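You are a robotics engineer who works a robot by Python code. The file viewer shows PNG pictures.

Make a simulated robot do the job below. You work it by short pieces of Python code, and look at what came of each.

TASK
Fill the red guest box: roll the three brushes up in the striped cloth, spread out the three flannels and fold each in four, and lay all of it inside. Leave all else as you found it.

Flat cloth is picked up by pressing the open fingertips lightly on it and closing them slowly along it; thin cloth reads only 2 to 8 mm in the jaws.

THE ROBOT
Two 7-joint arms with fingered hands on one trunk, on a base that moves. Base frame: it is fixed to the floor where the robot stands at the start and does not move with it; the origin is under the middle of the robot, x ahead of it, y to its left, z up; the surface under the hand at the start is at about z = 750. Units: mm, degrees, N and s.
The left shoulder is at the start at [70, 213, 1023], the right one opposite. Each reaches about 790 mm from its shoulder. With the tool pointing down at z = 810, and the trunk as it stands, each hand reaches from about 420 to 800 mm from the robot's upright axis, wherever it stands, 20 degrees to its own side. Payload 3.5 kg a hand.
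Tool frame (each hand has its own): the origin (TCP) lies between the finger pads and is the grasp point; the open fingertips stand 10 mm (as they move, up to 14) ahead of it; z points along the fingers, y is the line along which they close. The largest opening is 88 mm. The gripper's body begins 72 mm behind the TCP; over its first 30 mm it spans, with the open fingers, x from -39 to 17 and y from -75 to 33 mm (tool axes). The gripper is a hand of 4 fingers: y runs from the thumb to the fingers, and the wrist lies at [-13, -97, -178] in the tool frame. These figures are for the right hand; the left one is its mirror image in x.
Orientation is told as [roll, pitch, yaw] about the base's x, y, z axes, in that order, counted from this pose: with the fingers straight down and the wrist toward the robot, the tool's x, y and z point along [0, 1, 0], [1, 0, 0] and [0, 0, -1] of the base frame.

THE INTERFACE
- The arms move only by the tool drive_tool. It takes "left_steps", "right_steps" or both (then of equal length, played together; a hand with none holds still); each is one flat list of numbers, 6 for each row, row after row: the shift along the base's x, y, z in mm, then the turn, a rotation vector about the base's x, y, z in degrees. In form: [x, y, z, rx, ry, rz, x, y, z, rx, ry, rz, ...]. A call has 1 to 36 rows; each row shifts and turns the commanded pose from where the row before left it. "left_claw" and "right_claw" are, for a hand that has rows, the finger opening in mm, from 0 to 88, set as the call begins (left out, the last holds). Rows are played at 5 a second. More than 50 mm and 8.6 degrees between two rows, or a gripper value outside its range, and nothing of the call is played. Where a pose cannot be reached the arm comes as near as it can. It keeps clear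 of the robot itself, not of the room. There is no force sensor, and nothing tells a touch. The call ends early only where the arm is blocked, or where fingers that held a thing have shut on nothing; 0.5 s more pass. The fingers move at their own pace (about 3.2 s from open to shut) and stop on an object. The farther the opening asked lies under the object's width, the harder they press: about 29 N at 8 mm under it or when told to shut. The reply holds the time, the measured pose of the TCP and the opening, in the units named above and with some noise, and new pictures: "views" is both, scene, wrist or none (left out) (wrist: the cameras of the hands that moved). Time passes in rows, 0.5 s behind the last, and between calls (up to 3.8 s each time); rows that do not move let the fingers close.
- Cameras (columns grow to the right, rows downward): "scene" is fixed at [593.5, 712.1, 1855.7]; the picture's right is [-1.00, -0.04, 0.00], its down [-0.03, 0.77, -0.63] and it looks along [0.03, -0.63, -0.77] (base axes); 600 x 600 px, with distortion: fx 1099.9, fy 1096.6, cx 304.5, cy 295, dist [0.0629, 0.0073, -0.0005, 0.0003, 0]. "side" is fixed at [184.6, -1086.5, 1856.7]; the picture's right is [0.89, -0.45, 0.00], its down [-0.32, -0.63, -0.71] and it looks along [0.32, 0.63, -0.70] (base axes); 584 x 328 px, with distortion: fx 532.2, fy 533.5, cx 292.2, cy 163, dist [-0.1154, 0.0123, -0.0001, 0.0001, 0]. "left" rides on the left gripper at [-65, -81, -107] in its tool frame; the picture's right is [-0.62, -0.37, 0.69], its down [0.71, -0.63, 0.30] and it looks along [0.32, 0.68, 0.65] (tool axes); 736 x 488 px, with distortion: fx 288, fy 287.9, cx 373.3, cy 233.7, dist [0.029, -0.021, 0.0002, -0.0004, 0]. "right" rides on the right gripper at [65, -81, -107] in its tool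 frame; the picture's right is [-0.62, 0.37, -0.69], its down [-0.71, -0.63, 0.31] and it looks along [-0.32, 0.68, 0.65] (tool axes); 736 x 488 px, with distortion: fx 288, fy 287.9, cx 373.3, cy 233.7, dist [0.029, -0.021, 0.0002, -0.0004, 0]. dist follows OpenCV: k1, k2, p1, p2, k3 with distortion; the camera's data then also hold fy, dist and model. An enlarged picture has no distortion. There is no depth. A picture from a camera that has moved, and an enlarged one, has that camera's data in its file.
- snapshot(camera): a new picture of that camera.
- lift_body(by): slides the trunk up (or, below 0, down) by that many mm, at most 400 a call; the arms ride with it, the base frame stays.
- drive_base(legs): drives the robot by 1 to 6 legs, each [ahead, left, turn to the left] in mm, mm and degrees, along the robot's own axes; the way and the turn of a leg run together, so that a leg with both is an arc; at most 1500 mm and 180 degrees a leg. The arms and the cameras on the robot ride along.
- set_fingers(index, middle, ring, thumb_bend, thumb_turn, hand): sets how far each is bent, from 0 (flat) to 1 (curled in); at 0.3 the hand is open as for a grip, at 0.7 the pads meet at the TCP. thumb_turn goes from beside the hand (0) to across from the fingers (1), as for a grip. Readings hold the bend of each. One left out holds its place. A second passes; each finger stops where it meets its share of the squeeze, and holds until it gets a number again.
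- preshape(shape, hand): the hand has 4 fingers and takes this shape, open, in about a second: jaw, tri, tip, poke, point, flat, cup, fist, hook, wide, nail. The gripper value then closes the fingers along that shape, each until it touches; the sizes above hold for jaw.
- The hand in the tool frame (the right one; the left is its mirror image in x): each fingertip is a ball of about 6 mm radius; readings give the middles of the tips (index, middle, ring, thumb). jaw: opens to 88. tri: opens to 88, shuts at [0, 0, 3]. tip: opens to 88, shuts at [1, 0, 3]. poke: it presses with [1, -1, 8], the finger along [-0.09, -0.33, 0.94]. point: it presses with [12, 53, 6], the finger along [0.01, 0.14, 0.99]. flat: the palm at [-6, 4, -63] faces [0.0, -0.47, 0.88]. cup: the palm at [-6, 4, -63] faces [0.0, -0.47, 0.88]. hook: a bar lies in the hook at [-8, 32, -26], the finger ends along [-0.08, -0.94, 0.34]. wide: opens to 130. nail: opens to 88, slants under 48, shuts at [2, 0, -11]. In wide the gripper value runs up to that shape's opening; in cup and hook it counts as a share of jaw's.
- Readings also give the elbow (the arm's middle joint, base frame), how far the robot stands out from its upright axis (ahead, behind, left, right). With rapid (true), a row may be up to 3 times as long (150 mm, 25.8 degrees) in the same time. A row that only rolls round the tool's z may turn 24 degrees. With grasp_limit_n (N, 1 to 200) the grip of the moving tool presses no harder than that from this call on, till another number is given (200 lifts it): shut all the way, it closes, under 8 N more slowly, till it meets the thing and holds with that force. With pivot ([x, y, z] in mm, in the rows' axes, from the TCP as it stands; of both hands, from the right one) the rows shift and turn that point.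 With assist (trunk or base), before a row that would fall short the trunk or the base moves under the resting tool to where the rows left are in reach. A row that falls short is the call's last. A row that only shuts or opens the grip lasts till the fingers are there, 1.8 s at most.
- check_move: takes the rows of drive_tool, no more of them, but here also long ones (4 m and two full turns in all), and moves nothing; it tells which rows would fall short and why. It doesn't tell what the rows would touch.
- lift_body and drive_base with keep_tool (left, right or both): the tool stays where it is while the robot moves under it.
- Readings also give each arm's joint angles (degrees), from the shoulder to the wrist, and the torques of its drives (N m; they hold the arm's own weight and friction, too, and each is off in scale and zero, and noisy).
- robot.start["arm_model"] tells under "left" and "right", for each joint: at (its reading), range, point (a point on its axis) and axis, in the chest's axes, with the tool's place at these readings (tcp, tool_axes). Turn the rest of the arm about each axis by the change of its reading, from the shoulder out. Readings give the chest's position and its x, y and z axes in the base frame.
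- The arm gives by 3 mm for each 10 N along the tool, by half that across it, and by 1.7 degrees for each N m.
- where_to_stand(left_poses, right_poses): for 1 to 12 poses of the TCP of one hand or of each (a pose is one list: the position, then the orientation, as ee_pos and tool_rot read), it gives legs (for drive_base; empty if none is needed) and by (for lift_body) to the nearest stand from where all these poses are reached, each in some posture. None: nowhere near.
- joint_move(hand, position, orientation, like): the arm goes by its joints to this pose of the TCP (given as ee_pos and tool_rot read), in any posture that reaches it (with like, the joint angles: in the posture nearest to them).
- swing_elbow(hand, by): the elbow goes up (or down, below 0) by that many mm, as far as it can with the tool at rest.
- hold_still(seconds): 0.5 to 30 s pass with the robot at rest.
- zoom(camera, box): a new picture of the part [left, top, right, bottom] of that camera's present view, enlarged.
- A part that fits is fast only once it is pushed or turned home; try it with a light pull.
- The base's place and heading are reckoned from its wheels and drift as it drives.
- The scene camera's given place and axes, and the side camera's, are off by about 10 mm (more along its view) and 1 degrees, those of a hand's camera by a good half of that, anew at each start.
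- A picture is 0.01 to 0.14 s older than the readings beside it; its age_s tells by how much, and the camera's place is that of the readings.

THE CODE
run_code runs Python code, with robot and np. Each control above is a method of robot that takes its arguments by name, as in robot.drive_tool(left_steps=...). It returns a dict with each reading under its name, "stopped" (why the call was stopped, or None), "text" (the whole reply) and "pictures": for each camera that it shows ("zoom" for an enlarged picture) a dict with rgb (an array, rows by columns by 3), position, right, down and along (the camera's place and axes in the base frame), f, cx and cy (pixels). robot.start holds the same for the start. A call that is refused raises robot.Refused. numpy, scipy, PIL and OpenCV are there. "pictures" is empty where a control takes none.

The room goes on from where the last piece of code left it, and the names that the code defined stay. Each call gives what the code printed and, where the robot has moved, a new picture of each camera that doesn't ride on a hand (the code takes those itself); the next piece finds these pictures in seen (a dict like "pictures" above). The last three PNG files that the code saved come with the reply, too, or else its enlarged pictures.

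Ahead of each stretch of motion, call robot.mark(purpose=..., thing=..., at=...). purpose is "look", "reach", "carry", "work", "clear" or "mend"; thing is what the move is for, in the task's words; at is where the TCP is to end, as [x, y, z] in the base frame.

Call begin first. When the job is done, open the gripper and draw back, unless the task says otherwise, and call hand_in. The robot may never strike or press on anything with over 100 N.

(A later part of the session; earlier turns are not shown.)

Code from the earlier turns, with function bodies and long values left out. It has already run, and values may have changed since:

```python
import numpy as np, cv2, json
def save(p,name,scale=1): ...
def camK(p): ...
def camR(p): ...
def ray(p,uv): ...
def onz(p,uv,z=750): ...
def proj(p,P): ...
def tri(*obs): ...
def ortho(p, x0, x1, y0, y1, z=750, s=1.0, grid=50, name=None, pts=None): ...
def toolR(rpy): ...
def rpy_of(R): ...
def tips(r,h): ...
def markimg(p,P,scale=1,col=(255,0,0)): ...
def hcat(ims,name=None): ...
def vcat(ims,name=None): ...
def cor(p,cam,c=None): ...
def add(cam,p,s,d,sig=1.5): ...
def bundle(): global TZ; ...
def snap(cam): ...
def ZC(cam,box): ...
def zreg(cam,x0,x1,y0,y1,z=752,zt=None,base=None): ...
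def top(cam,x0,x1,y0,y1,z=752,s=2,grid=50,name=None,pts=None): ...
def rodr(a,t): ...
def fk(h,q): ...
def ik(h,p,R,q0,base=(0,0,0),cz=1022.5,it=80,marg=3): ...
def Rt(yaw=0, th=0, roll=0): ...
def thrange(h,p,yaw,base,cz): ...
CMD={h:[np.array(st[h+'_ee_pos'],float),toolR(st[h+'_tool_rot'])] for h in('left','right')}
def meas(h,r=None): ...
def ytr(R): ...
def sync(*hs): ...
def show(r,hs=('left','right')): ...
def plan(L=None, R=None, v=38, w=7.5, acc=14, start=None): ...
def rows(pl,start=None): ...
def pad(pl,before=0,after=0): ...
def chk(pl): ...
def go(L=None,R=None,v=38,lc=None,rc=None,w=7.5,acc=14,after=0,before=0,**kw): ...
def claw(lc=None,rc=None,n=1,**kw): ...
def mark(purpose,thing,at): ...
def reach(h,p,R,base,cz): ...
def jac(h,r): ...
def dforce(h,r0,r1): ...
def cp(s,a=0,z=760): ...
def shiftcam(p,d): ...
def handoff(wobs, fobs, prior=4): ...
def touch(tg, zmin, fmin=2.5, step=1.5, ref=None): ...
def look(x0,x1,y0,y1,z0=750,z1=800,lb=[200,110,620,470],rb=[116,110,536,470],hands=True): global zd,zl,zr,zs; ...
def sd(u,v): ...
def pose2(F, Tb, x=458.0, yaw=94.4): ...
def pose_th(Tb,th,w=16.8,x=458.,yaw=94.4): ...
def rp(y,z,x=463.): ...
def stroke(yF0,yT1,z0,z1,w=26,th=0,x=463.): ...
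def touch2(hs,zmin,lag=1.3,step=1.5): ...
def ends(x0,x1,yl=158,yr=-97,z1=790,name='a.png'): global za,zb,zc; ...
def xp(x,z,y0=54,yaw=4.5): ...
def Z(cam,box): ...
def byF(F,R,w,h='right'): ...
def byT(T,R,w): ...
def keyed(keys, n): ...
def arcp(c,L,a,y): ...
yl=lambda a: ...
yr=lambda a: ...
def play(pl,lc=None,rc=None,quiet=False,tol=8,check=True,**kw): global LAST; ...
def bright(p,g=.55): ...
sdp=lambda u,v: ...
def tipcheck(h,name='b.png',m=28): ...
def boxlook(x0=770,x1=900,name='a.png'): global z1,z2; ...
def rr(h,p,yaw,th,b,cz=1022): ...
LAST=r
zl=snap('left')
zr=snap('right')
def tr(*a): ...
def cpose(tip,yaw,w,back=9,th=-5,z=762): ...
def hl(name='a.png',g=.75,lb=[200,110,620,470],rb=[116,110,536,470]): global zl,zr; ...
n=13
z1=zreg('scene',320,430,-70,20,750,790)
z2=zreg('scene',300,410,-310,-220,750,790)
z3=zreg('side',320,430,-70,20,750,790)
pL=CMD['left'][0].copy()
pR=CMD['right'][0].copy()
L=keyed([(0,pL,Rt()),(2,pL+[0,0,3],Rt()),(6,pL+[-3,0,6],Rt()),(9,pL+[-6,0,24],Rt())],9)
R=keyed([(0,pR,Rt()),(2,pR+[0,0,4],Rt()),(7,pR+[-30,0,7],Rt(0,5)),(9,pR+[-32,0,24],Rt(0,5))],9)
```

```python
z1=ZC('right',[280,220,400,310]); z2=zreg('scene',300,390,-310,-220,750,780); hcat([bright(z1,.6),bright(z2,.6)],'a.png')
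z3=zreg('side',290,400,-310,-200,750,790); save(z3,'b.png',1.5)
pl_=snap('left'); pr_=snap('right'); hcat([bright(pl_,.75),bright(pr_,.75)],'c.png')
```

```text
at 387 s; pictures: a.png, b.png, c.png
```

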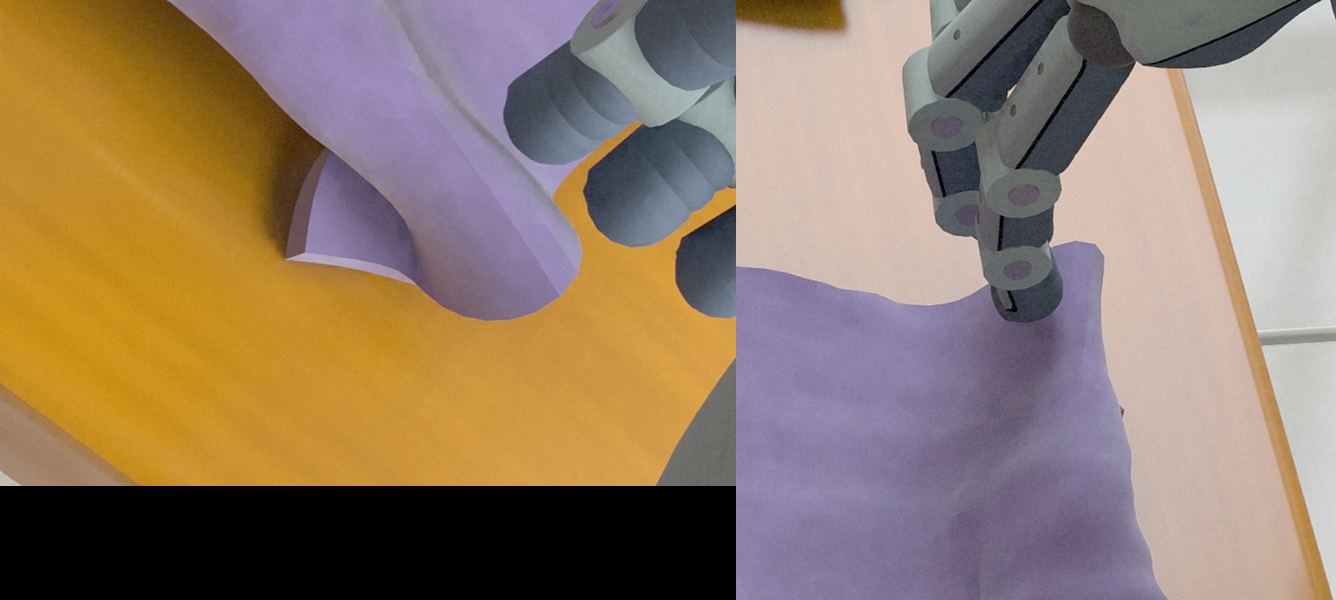

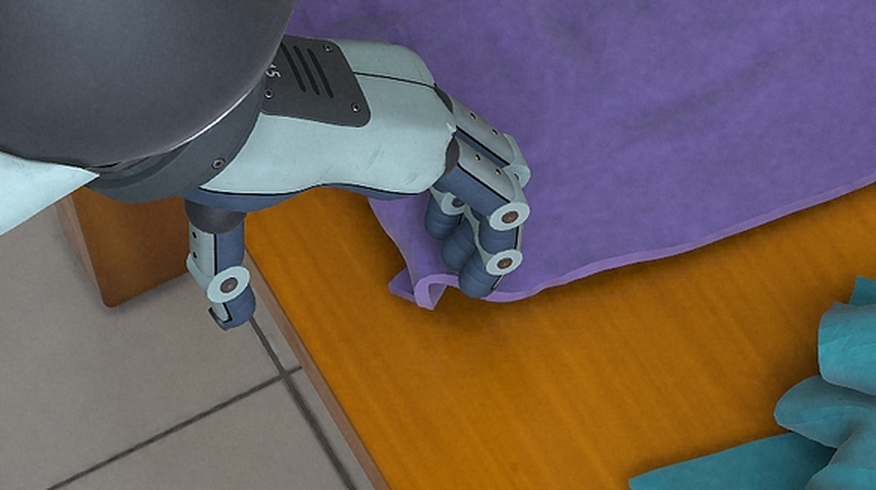

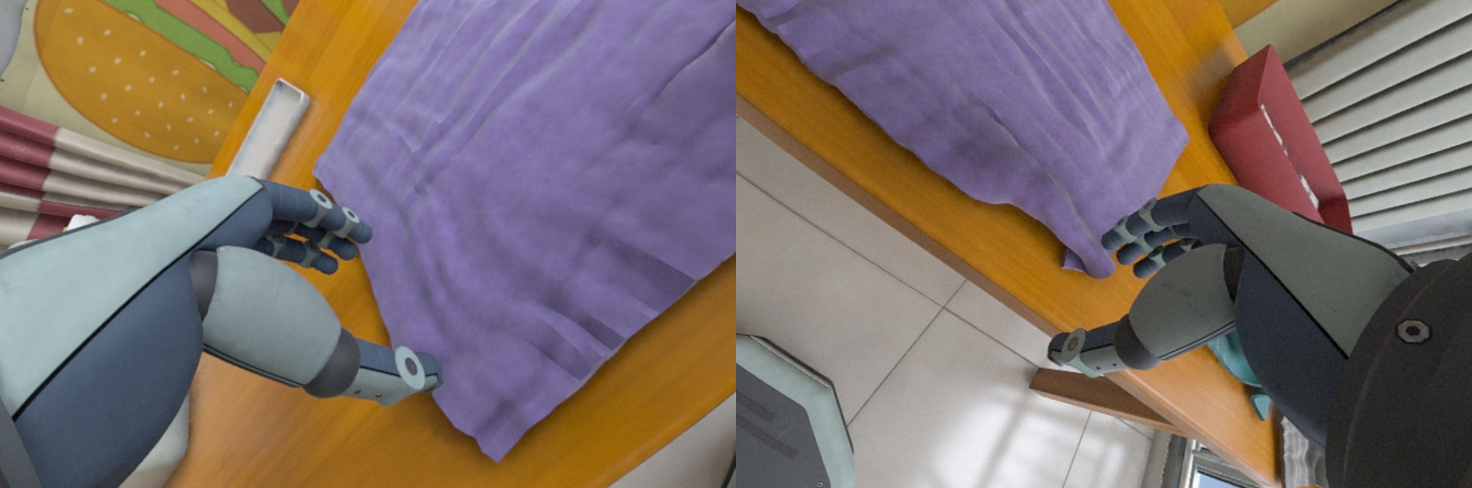

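```python
mark('reach','purple flannel',[527,-255,762])
go(L=[([450,-21,792],Rt(0,0)),([518,-20,776],Rt(0,0))],R=[([420,-257,795],Rt(0,2)),([527,-255,776],Rt(0,0))],v=34,lc=56,rc=56)
hl()
```

```text
t 388.8 stopped: None base [-77.2, -166.1, -0.3] chest [-71.1, -167.5, 1021.5]
  left [517.  -19.9 775.3] ytr [0. 0. 0.] err [-1.   0.1 -0.7] w 56.0 q [112, 27, 54, 94, 48, 16, -24]
  right [ 527.  -255.8  775.8] ytr [0.2 0.1 0.2] err [ 0.  -0.8 -0.2] w 59.2 q [111, 16, 54, 88, 49, 14, -18]
at 389 s; pictures: scene, side, a.png
```

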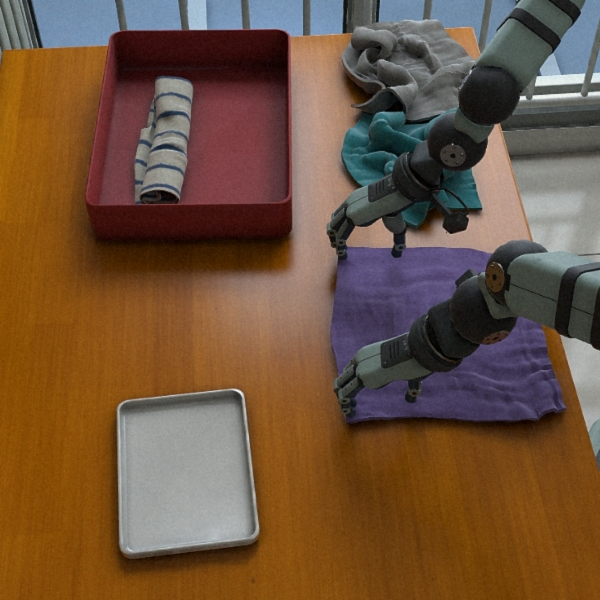

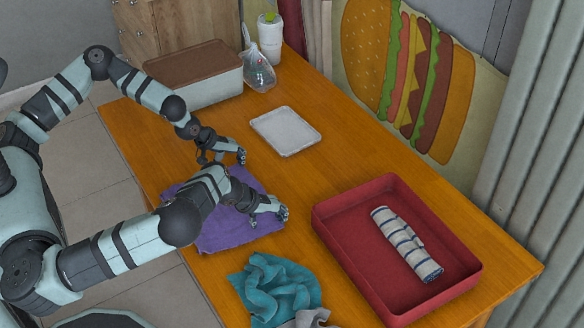

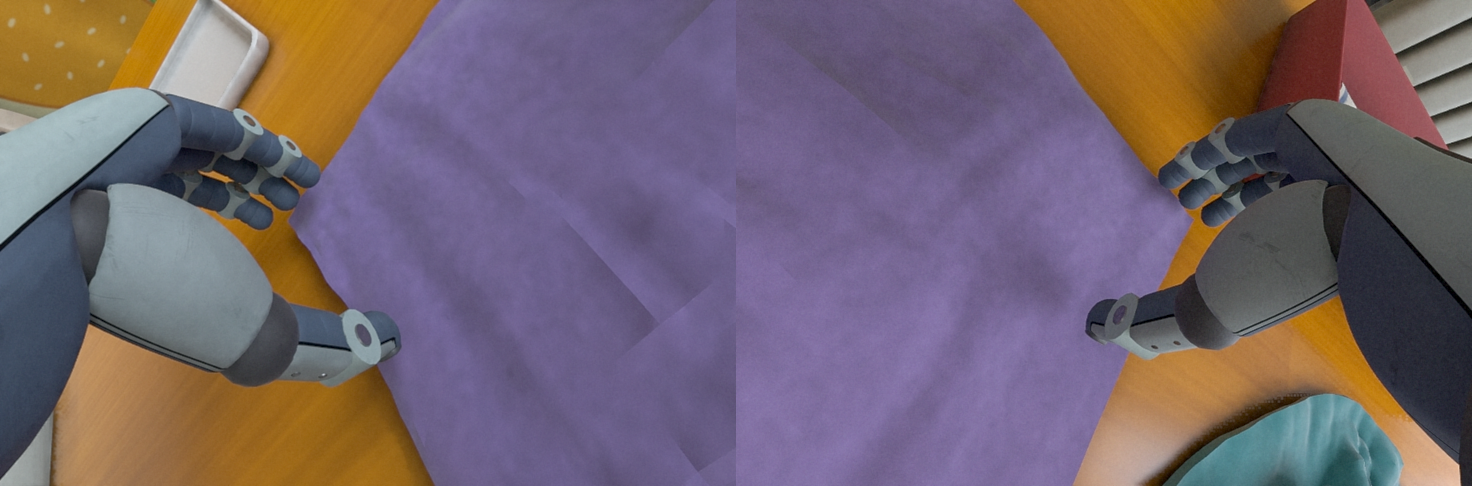

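```python
print(onz(zl,[(290,221),(345,150),(330,283),(400,415)],754).round(1))
print(onz(zr,[(1193-736,220),(1120-736,135),(1160-736,285),(1100-736,420)],754).round(1))
for h in('left','right'): print(tips(LAST,h).round(1))
```

```text
[[ 5.554e+02  5.900e+00  7.540e+02]
 [ 5.593e+02 -3.810e+01  7.540e+02]
 [ 5.153e+02  3.000e-01  7.540e+02]
 [ 4.633e+02 -2.300e+00  7.540e+02]]
[[ 571.  -284.1  754. ]
 [ 573.  -224.7  754. ]
 [ 528.3 -282.2  754. ]
 [ 471.7 -282.8  754. ]]
[[551.  -24.7 772.1]
 [551.3 -11.3 772.5]
 [552.4   1.9 775.3]
 [482.5 -19.4 772.6]]
[[ 560.6 -250.5  771.8]
 [ 561.6 -264.3  772.5]
 [ 561.1 -279.   775.7]
 [ 491.4 -255.2  773.5]]
at 389 s; pictures: none, as the robot has not moved
```

```python
go(L=[([518,-19,762],None)],R=[([531,-262,762],None)],v=8,acc=5)
r=claw(lc=0,rc=0,n=13,grasp_limit_n=7)
for h in ('left','right'): print(h,r[h+'_fingertips'])
hl(); top('scene',260,640,-340,60,754,2,name='b.png')
```

```text
t 390.1 stopped: None base [-77.2, -166.1, -0.3] chest [-71.6, -167.4, 1021.6]
  left [516.9 -18.3 762. ] ytr [0.1 0.  0. ] err [-1.1  0.7  0. ] w 56.0 q [111, 26, 53, 94, 46, 18, -24]
  right [ 530.9 -262.8  762.7] ytr [ 0.2 -0.   0.3] err [-0.1 -0.8  0.7] w 55.1 q [110, 16, 53, 87, 47, 14, -19]
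t 395.8 stopped: None base [-77.2, -166.1, -0.3] chest [-71.8, -167.5, 1021.5]
  left [516.7 -18.1 762.8] ytr [ 0.1 -0.1  0. ] err [-1.3  0.9  0.8] w 0.0 q [111, 26, 53, 94, 46, 18, -24]
  right [ 530.6 -262.8  762.5] ytr [0.2 0.  0.2] err [-0.4 -0.8  0.5] w 11.3 q [110, 16, 53, 87, 47, 14, -19]
left [[-4.9, 2.7, 4.1], [7.8, 4.1, 3.6], [22.7, -1.2, -0.4], [0.3, -11.7, 2.7]]
right [[5.3, 10.4, 3.2], [-8.7, 8.6, 3.5], [-22.3, 4.2, 1.1], [0.6, -9.2, 1.5]]
at 396 s; pictures: scene, side, a.png, b.png
```

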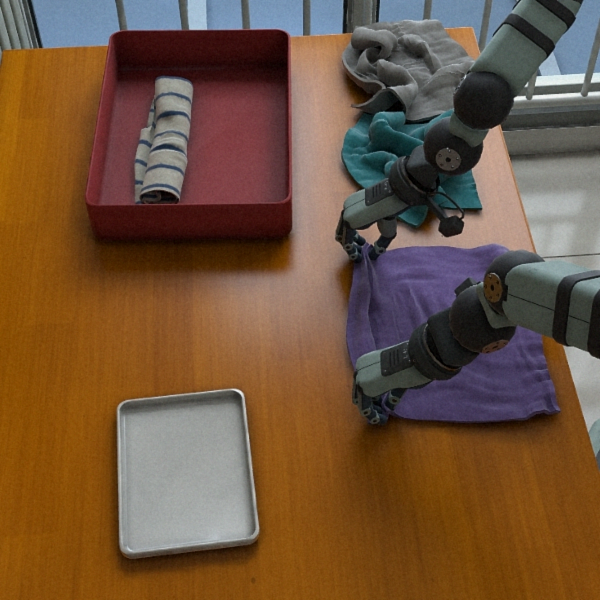

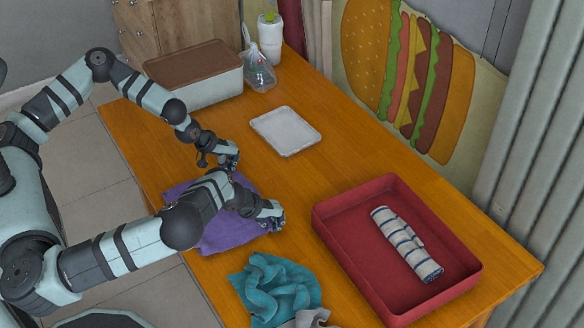

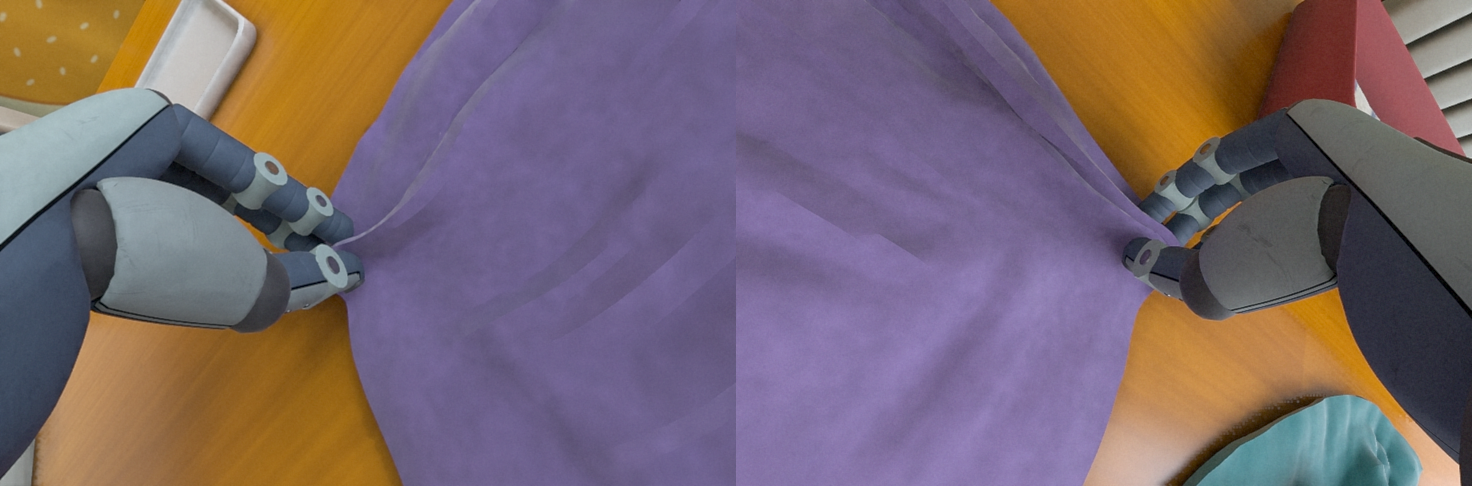

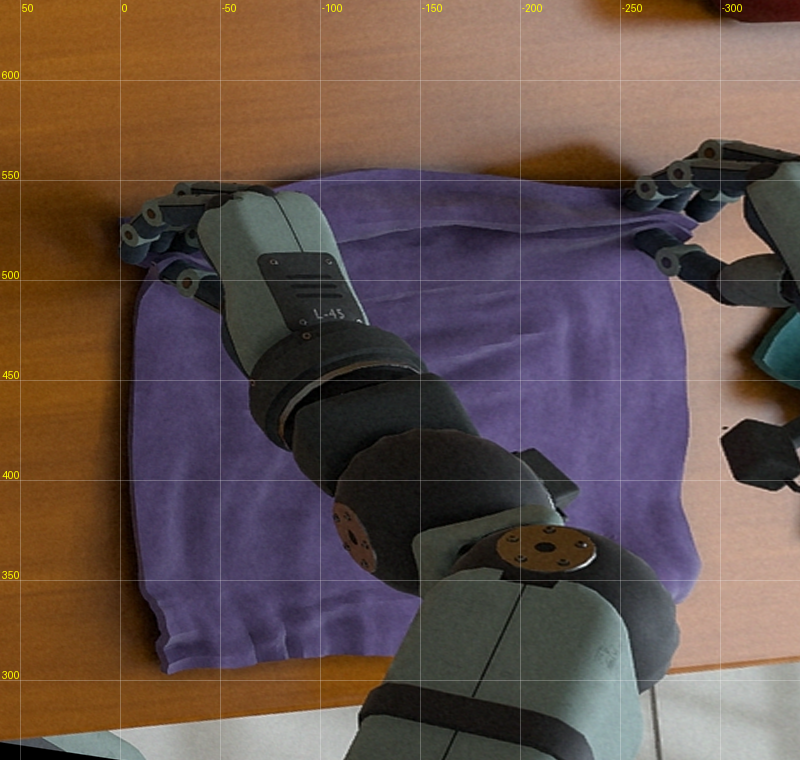

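```python
mark('work','purple flannel',[430,-262,772])
pL=CMD['left'][0].copy(); pR=CMD['right'][0].copy()
pl=plan(L=[(pL+[4,0,20],None),([512,-19,845],Rt(0,-4)),([478,-20,850],Rt(0,-10)),([452,-21,818],Rt(0,-14))],
        R=[(pR+[4,0,20],None),([523,-262,845],Rt(0,-4)),([484,-262,850],Rt(0,-10)),([452,-262,818],Rt(0,-14))],v=[10,18,18,16],acc=5)
r=play(pad(pl,1,0),lc=0,rc=0,grasp_limit_n=12)
for h in ('left','right'): print(h,r[h+'_fingertips'])
hl(lb=[150,0,736,488],rb=[0,0,586,488]); top('scene',260,640,-340,60,754,2,name='b.png')
```

```text
t 399.1 stopped: None base [-77.2, -166.1, -0.3] chest [-71.9, -167.5, 1021.8]
  left [451.  -20.4 817.5] ytr [ -0.1 -13.8   0.1] err [-1.   0.6 -0.5] w 0.0 q [121, 32, 53, 123, 55, 39, -7]
  right [ 451.5 -262.7  818. ] ytr [ -0.  -14.1  -0.1] err [-0.5 -0.7  0. ] w 6.1 q [120, 20, 55, 119, 60, 37, 5]
left [[-2.0, 4.0, 3.8], [9.9, 3.5, 4.0], [22.7, -1.2, -0.4], [1.9, -10.2, 3.7]]
right [[5.3, 10.4, 3.2], [-8.5, 9.6, 4.5], [-22.4, 1.9, 1.1], [1.3, -7.3, 0.9]]
at 399 s; pictures: scene, side, a.png, b.png
```

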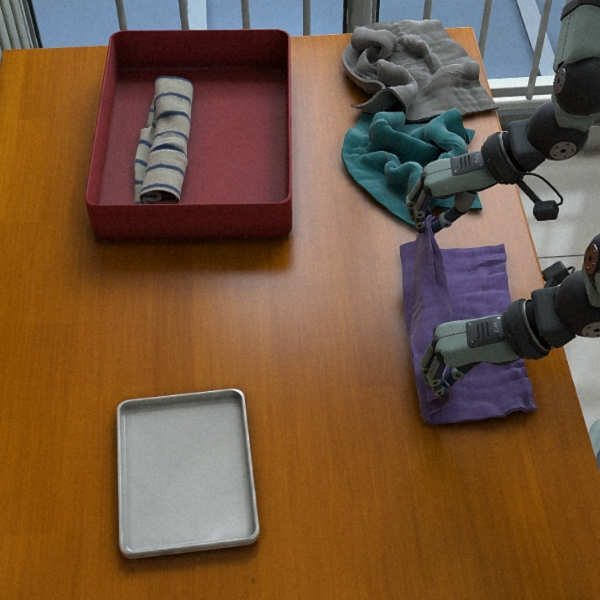

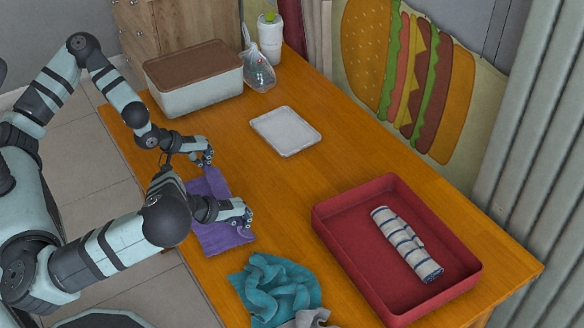

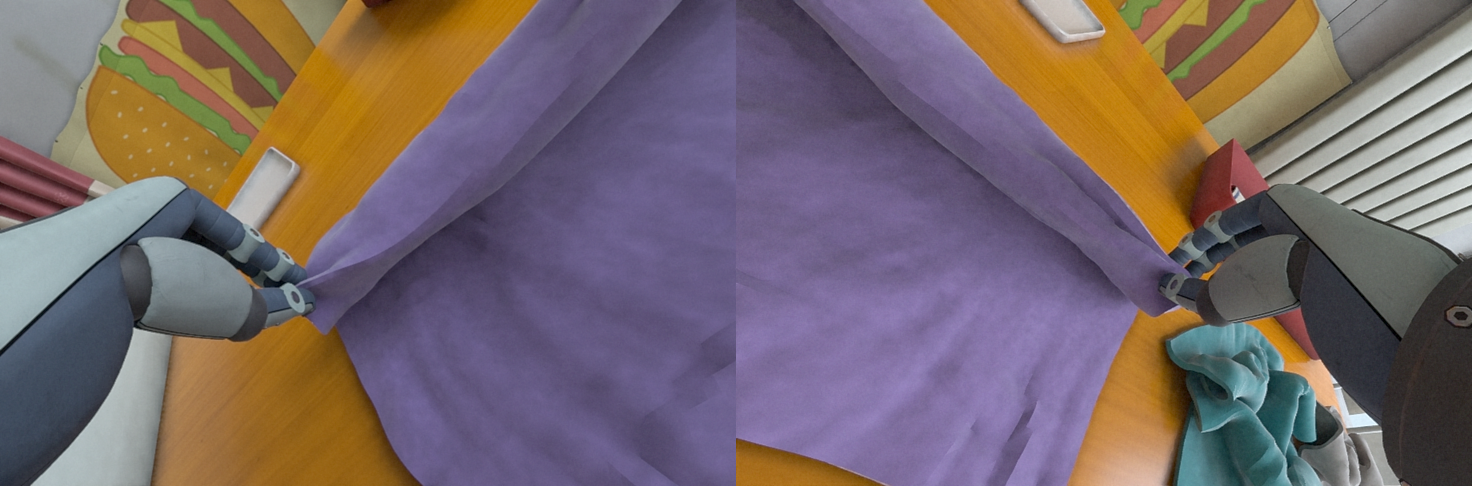

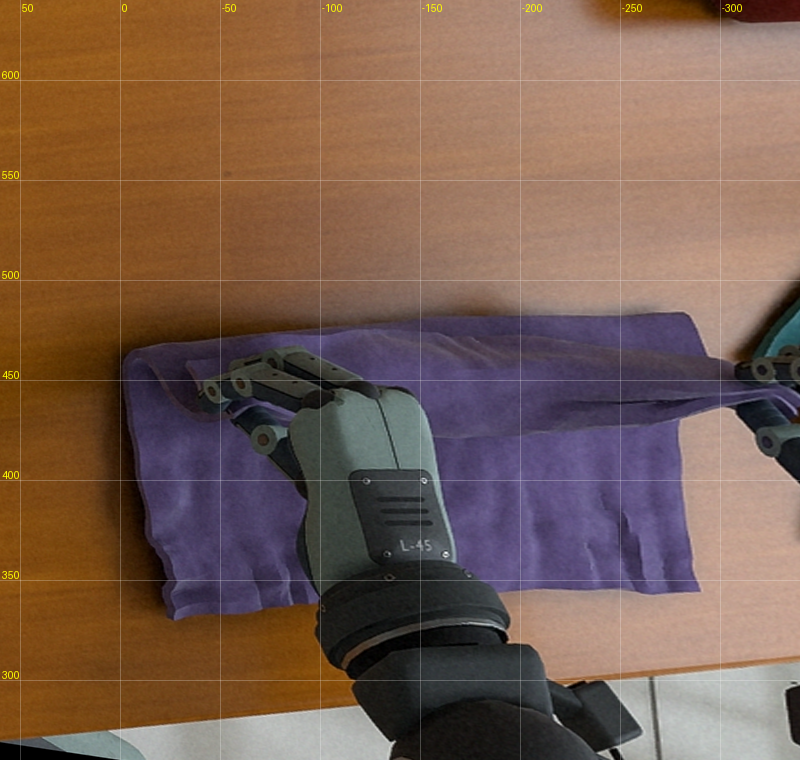

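```python
z1=zreg('scene',400,510,-80,10,750,830); z2=zreg('side',390,510,-310,-200,750,830); hcat([bright(z1,.6),bright(z2,.6)],'a.png')
z3=zreg('side',390,510,-120,10,750,830); save(bright(z3,.6),'b.png',1.5)
```

```text
at 399 s; pictures: a.png, b.png
```

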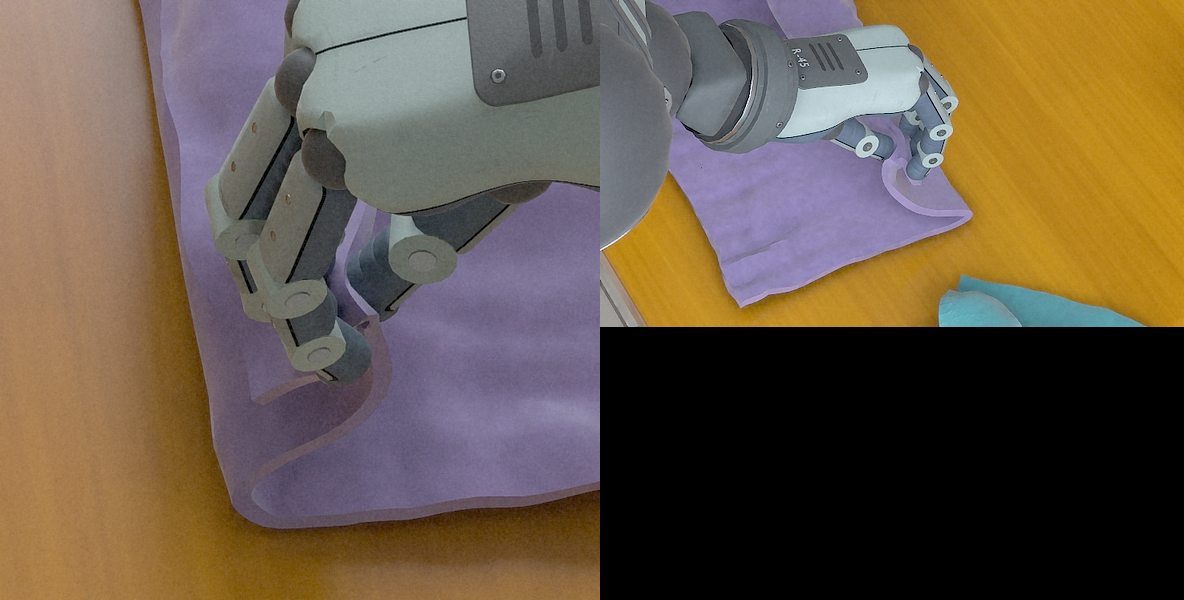

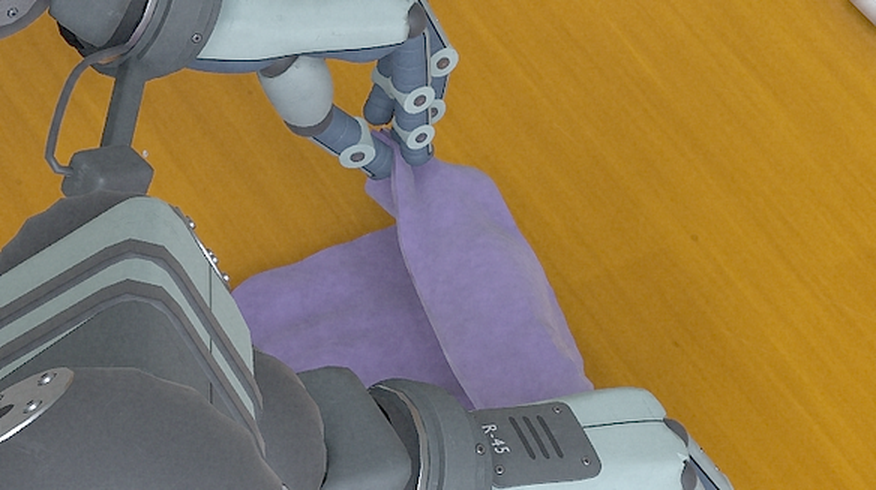

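```python
pl=plan(L=[([410,-24,795],Rt(0,-10)),([386,-26,778],Rt(0,0))],R=[([420,-264,795],Rt(0,-10)),([398,-266,778],Rt(0,0))],v=[16,10],acc=5)
r=play(pl,quiet=True)
r=claw(lc=70,rc=70,n=10,grasp_limit_n=200)
hl(); top('scene',260,560,-340,60,758,2,name='b.png')
```

```text
t 404.2 stopped: None base [-77.2, -166.1, -0.3] chest [-72.1, -167.5, 1023.1]
  left [385.  -25.1 777.8] ytr [-0.2  0.2 -0.1] err [-1.   0.9 -0.2] w 68.7 q [119, 31, 53, 128, 60, 29, 0]
  right [ 397.8 -267.   778.2] ytr [ 0.  -0.3 -0.1] err [-0.2 -1.   0.2] w 70.5 q [118, 21, 55, 122, 60, 27, 7]
at 404 s; pictures: scene, side, a.png, b.png
```

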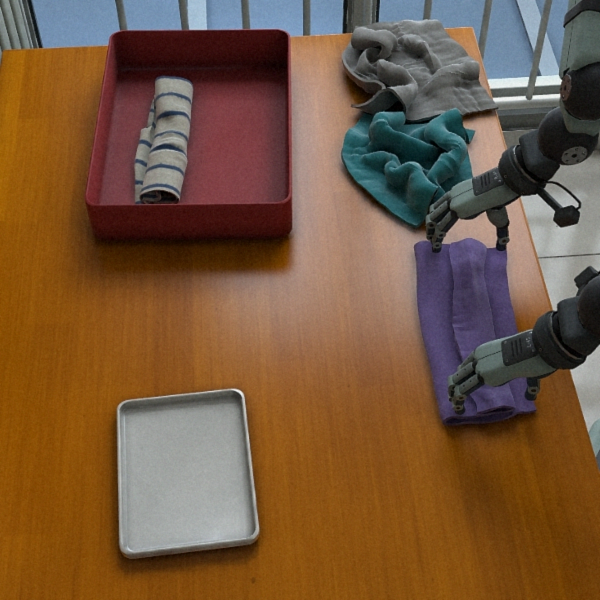

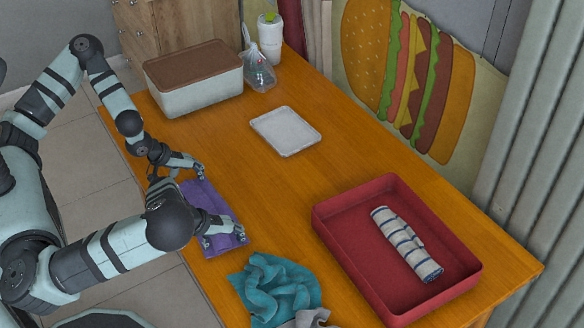

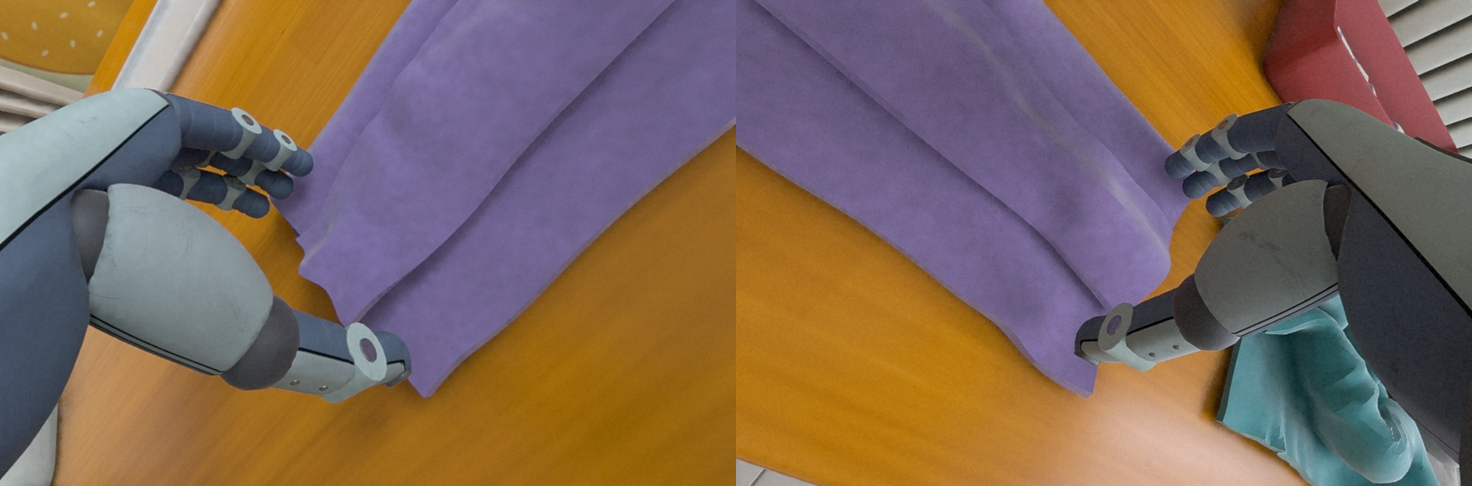

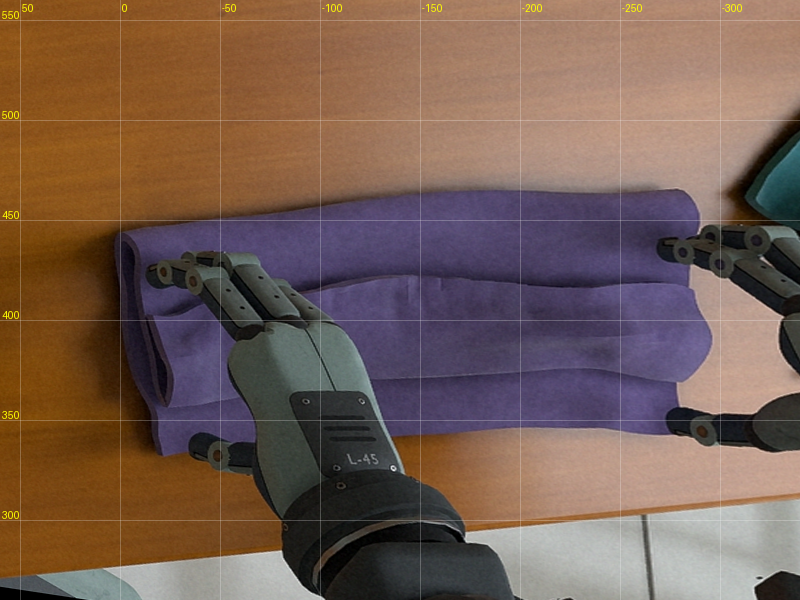

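```python
print('L near',onz(zl,[(427,397),(500,325),(600,233)],753).round(1).tolist())
print('L crease',onz(zl,[(347,325),(420,265),(520,170)],762).round(1).tolist())
print('R near',onz(zr,[(1090-736,396),(1000-736,325),(900-736,252)],753).round(1).tolist())
print('R crease',onz(zr,[(1105-736,305),(1040-736,235),(950-736,165)],762).round(1).tolist())
for h in('left','right'): print(tips(LAST,h).round(1), LAST[h+'_fingertips'])
z1=zreg('scene',325,465,-70,10,750,780); z2=zreg('side',330,480,-310,-230,750,780); hcat([bright(z1,.6),bright(z2,.6)],'a.png')
```

```text
L near [[331.1, -17.3, 753.0], [334.8, -50.5, 753.0], [337.9, -88.1, 753.0]]
L crease [[362.1, -7.6, 762.0], [360.6, -43.9, 762.0], [361.7, -86.9, 762.0]]
R near [[347.2, -287.9, 753.0], [347.8, -244.6, 753.0], [347.2, -206.5, 753.0]]
R crease [[372.3, -270.7, 762.0], [375.8, -234.2, 762.0], [373.1, -197.1, 762.0]]
[[425.9 -30.3 773.5]
 [426.  -15.6 775.2]
 [425.9  -2.  776.7]
 [343.8 -24.9 776.2]] [[-5.0, 40.9, 4.2], [9.6, 41.0, 2.4], [23.2, 40.8, 0.9], [0.1, -41.2, 1.7]]
[[ 438.5 -262.   775.3]
 [ 439.3 -276.1  774.6]
 [ 438.1 -290.3  778.5]
 [ 356.1 -267.1  775.2]] [[5.0, 40.7, 3.1], [-9.1, 41.5, 3.8], [-23.3, 40.3, 0.0], [-0.1, -41.7, 2.8]]
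at 404 s; pictures: a.png
```

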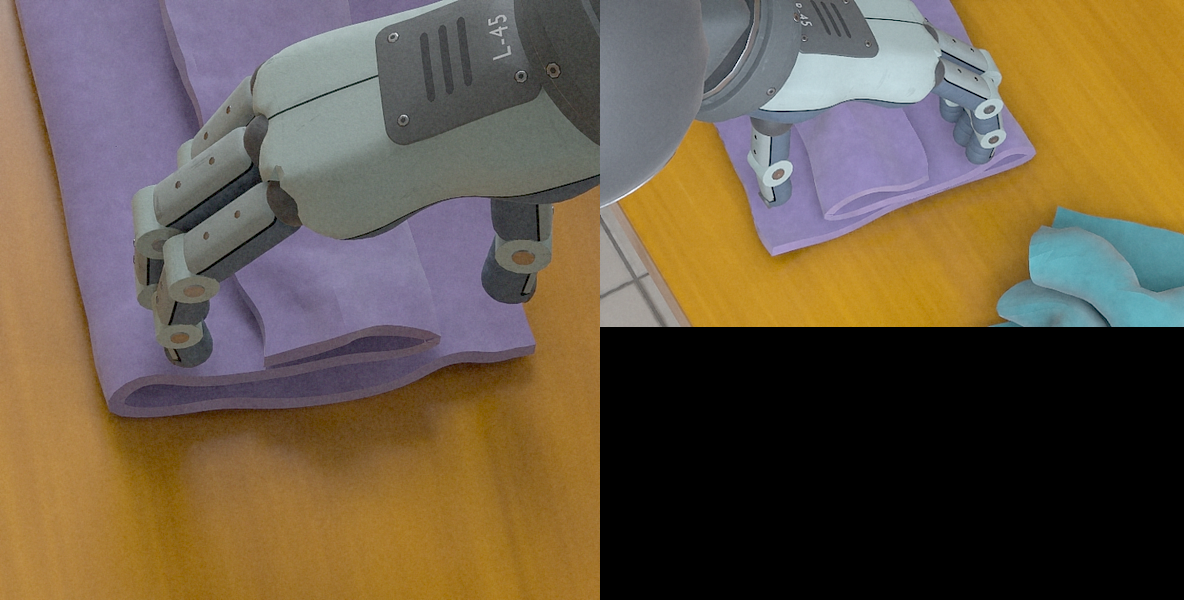

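```python
mark('mend','purple flannel',[395,-258,764])
R1=Rt(0,-5); R2=Rt(0,-3.8)
TL=np.array([345,-36,759.]); TR=np.array([359,-257,759.])
go(L=[byT(TL+[0,0,7],R1,59),byT(TL,R1,59)],R=[byT(TR+[0,0,7],R1,59),byT(TR,R1,59)],v=[8,4],acc=4,lc=59,rc=59,after=1)
for h in('left','right'): print(tips(LAST,h).round(1))
L=keyed([(0,)+tuple(CMD['left']),(6,)+byT(TL+[0,0,-1],R2,88)],6); R=keyed([(0,)+tuple(CMD['right']),(6,)+byT(TR+[0,0,-1],R2,88)],6)
r=play({'left':L,'right':R},lc=88,rc=88)
for h in('left','right'): print(tips(LAST,h).round(1))
hl(); top('scene',260,560,-340,60,758,2,name='b.png')
```

```text
t 406.0 stopped: None base [-77.2, -166.1, -0.3] chest [-72.4, -167.5, 1023.1]
  left [380.  -35.2 764.7] ytr [-0.2 -4.7  0. ] err [-0.8  0.8 -0. ] w 58.9 q [117, 27, 52, 130, 61, 39, 8]
  right [ 394.4 -258.2  765.1] ytr [ 0.  -5.1  0. ] err [-0.4 -1.2  0.4] w 58.6 q [116, 17, 53, 124, 62, 35, 14]
[[414.9 -40.3 764.5]
 [415.6 -26.2 764.1]
 [416.8 -12.2 767.1]
 [344.  -34.5 759.3]]
[[ 430.  -253.   765.1]
 [ 430.6 -267.5  765.7]
 [ 430.2 -280.7  767.6]
 [ 358.9 -257.5  759.1]]
t 407.7 stopped: None base [-77.2, -166.1, -0.3] chest [-72.3, -167.5, 1022.9]
  left [393.8 -35.5 763.3] ytr [-0.1 -3.9  0. ] err [-1.6  0.5 -0.7] w 83.2 q [116, 28, 52, 127, 59, 36, 3]
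  right [ 408.7 -258.1  764.3] ytr [ 0.  -3.8  0. ] err [-0.7 -1.1  0.3] w 85.8 q [115, 18, 54, 120, 60, 33, 8]
[[442.  -40.6 764.7]
 [443.8 -26.7 762.9]
 [444.3 -11.9 766.4]
 [344.1 -36.  759. ]]
[[ 457.1 -252.6  765.2]
 [ 457.9 -266.8  764.9]
 [ 457.7 -280.9  768. ]
 [ 357.5 -256.1  759.7]]
at 408 s; pictures: scene, side, a.png, b.png
```

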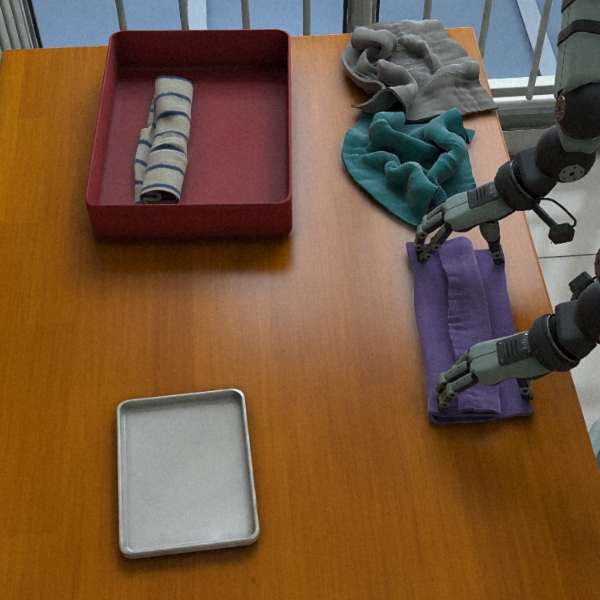

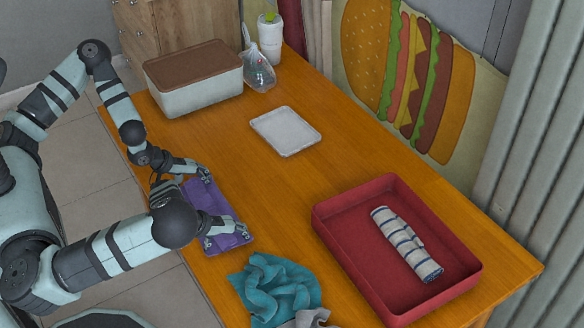

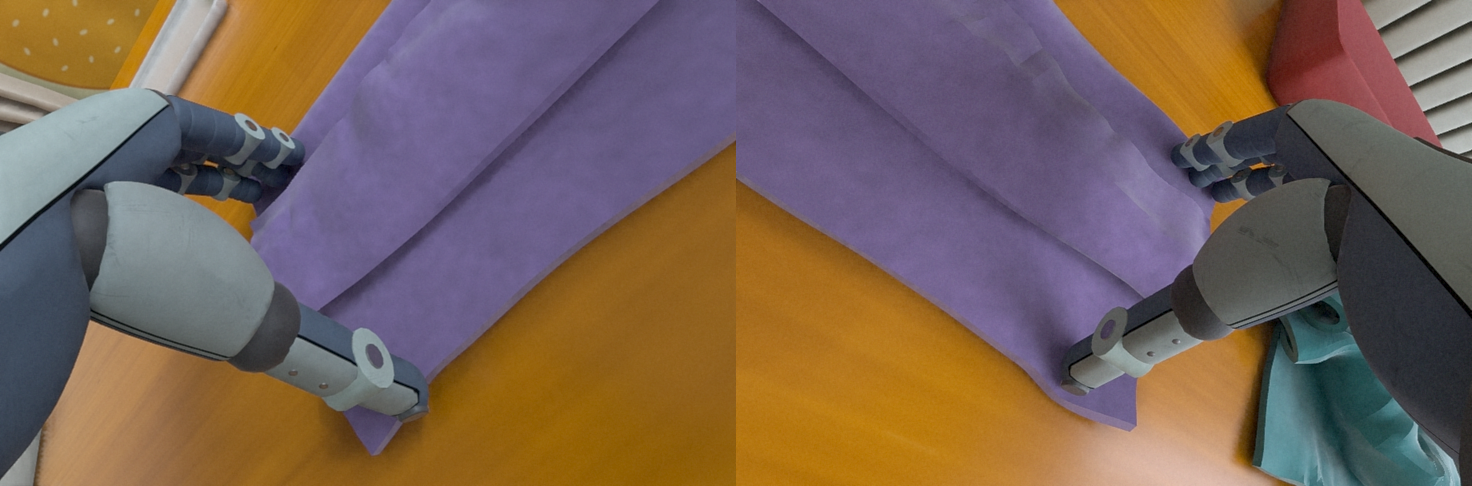

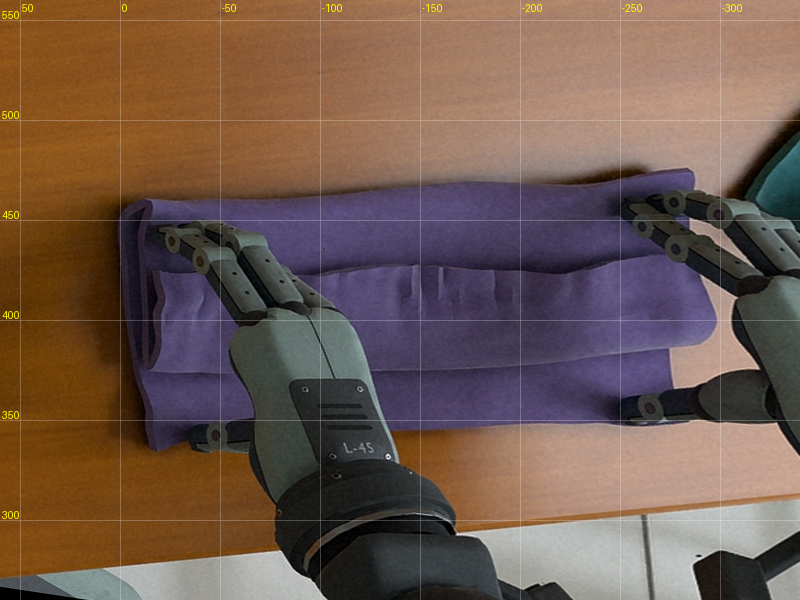

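```python
RL=Rt(-15,14); RR=Rt(15,14)
def bF(x,y,z,R,h,w=88): return byF([x,y,z],R,w,h)
pL=CMD['left'][0].copy(); pR=CMD['right'][0].copy()
pl=plan(L=[(pL+[0,-2,12],None),bF(444,-62,776,RL,'left'),bF(438,-64,766.3,RL,'left'),bF(388,-66,766.3,RL,'left')],
        R=[(pR+[0,2,12],None),bF(448,-216,776,RR,'right'),bF(442,-214,766.3,RR,'right'),bF(394,-213,766.3,RR,'right')],v=[12,20,8,11],acc=5)
print(chk(plan(L=[bF(330,-66,766.3,RL,'left')],R=[bF(338,-213,766.3,RR,'right')])))
r=play(pl)
for h in('left','right'): print(tips(LAST,h).round(1))
hl(); top('scene',260,560,-340,60,758,2,name='b.png')
```

```text
7 rows: every row is in reach
left fingertips at the last pose, as now bent (base frame): [[325.0, -78.0, 767.0], [329.0, -65.0, 765.0], [334.0, -52.0, 768.0], [233.0, -50.0, 792.0]]
right fingertips at the last pose, as now bent (base frame): [[332.0, -201.0, 767.0], [337.0, -214.0, 767.0], [342.0, -227.0, 769.0], [241.0, -229.0, 793.0]]
{'stopped': None, 'text': 'every row is in reach\nleft fingertips at the last pose, as now bent (base frame): [[325.0, -78.0, 767.0], [329.0, -65.0, 765.0], [334.0, -52.0, 768.0], [233.0, -50.0, 792.0]]\nright fingertips at the last pose, as now bent (base frame): [[332.0, -201.0, 767.0], [337.0, -214.0, 767.0], [342.0, -227.0, 769.0], [241.0, -229.0, 793.0]]', 'every row is in reach': '', 'left fingertips at the last pose, as now bent (base frame)': [[325.0, -78.0, 767.0], [329.0, -65.0, 765.0], [334.0, -52.0, 768.0], [233.0, -50.0, 792.0]], 'right fingertips at the last pose, as now bent (base frame)': [[332.0, -201.0, 767.0], [337.0, -214.0, 767.0], [342.0, -227.0, 769.0], [241.0, -229.0, 793.0]], 'pictures': {}}
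t 411.0 stopped: None base [-77.2, -166.1, -0.3] chest [-72.1, -167.4, 1022.7]
  left [338.  -61.3 780.8] ytr [-15.1  14.    0.1] err [-1.2  0.9 -0.3] w 87.6 q [120, 29, 58, 127, 57, 11, -12]
  right [ 344.7 -217.7  781.1] ytr [15.  13.8  0. ] err [-0.5 -0.9  0. ] w 85.0 q [119, 18, 61, 120, 58, 9, -6]
[[381.4 -78.2 767.3]
 [386.7 -65.2 765.1]
 [391.5 -51.2 768.3]
 [290.9 -48.8 791.4]]
[[ 388.1 -200.4  767.3]
 [ 392.9 -214.1  765.8]
 [ 396.8 -227.4  769.8]
 [ 297.2 -230.1  792.3]]
at 411 s; pictures: scene, side, a.png, b.png
```

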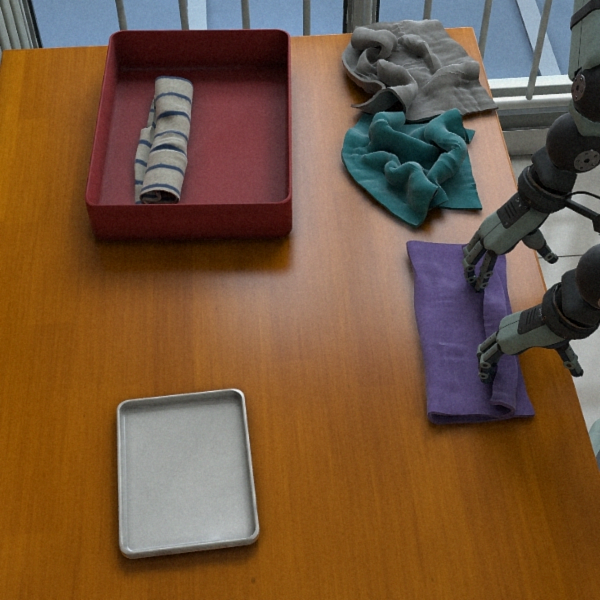

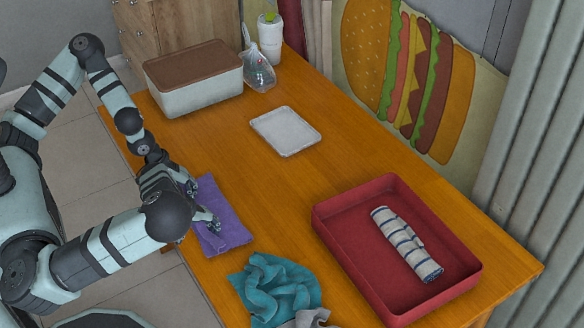

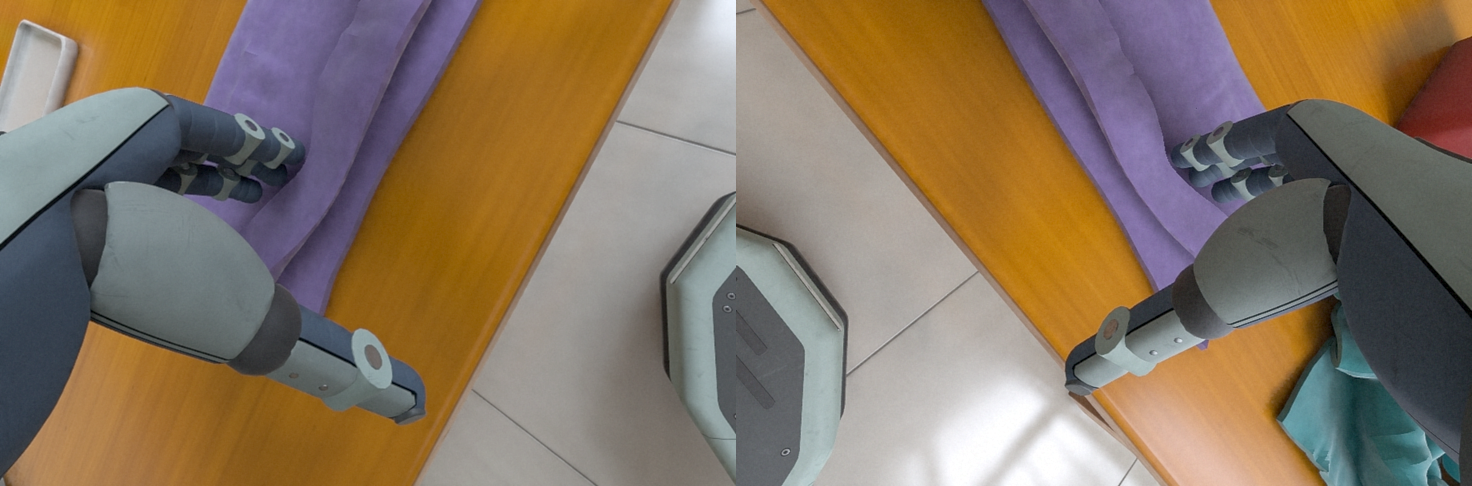

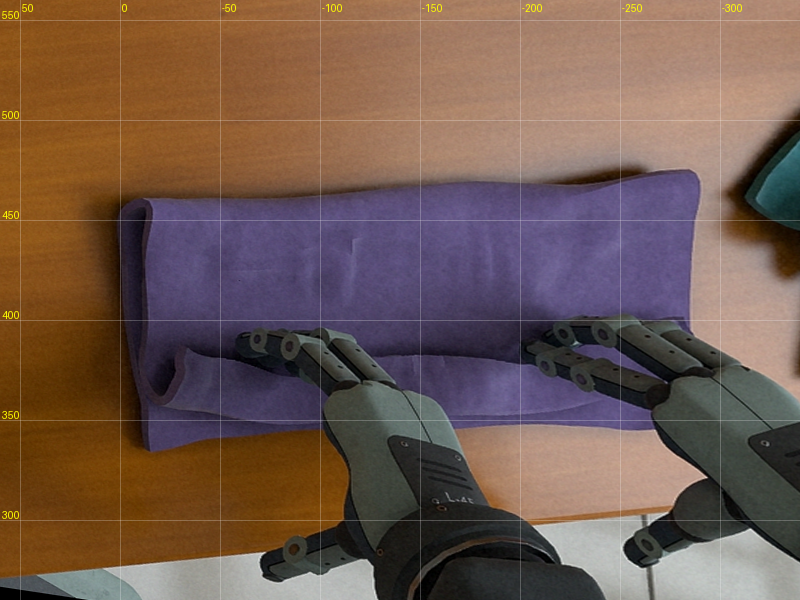

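```python
pl=plan(L=[bF(350,-66,766.5,RL,'left'),bF(338,-66,772,RL,'left'),bF(338,-66,795,RL,'left')],
        R=[bF(357,-213,766.5,RR,'right'),bF(345,-213,772,RR,'right'),bF(345,-213,795,RR,'right')],v=[12,12,14],acc=5)
r=play(pl)
hl(); top('scene',260,560,-340,60,758,2,name='b.png')
```

```text
t 413.3 stopped: None base [-77.2, -166.1, -0.3] chest [-72.6, -167.3, 1022.8]
  left [287.8 -61.6 809.6] ytr [-15.2  13.9   0. ] err [-1.4  0.6 -0.2] w 87.6 q [127, 30, 61, 139, 60, 8, 0]
  right [ 295.3 -217.4  809.8] ytr [14.9 13.9  0. ] err [-0.9 -0.6  0. ] w 85.0 q [124, 18, 66, 132, 62, 7, 6]
at 413 s; pictures: scene, side, a.png, b.png
```

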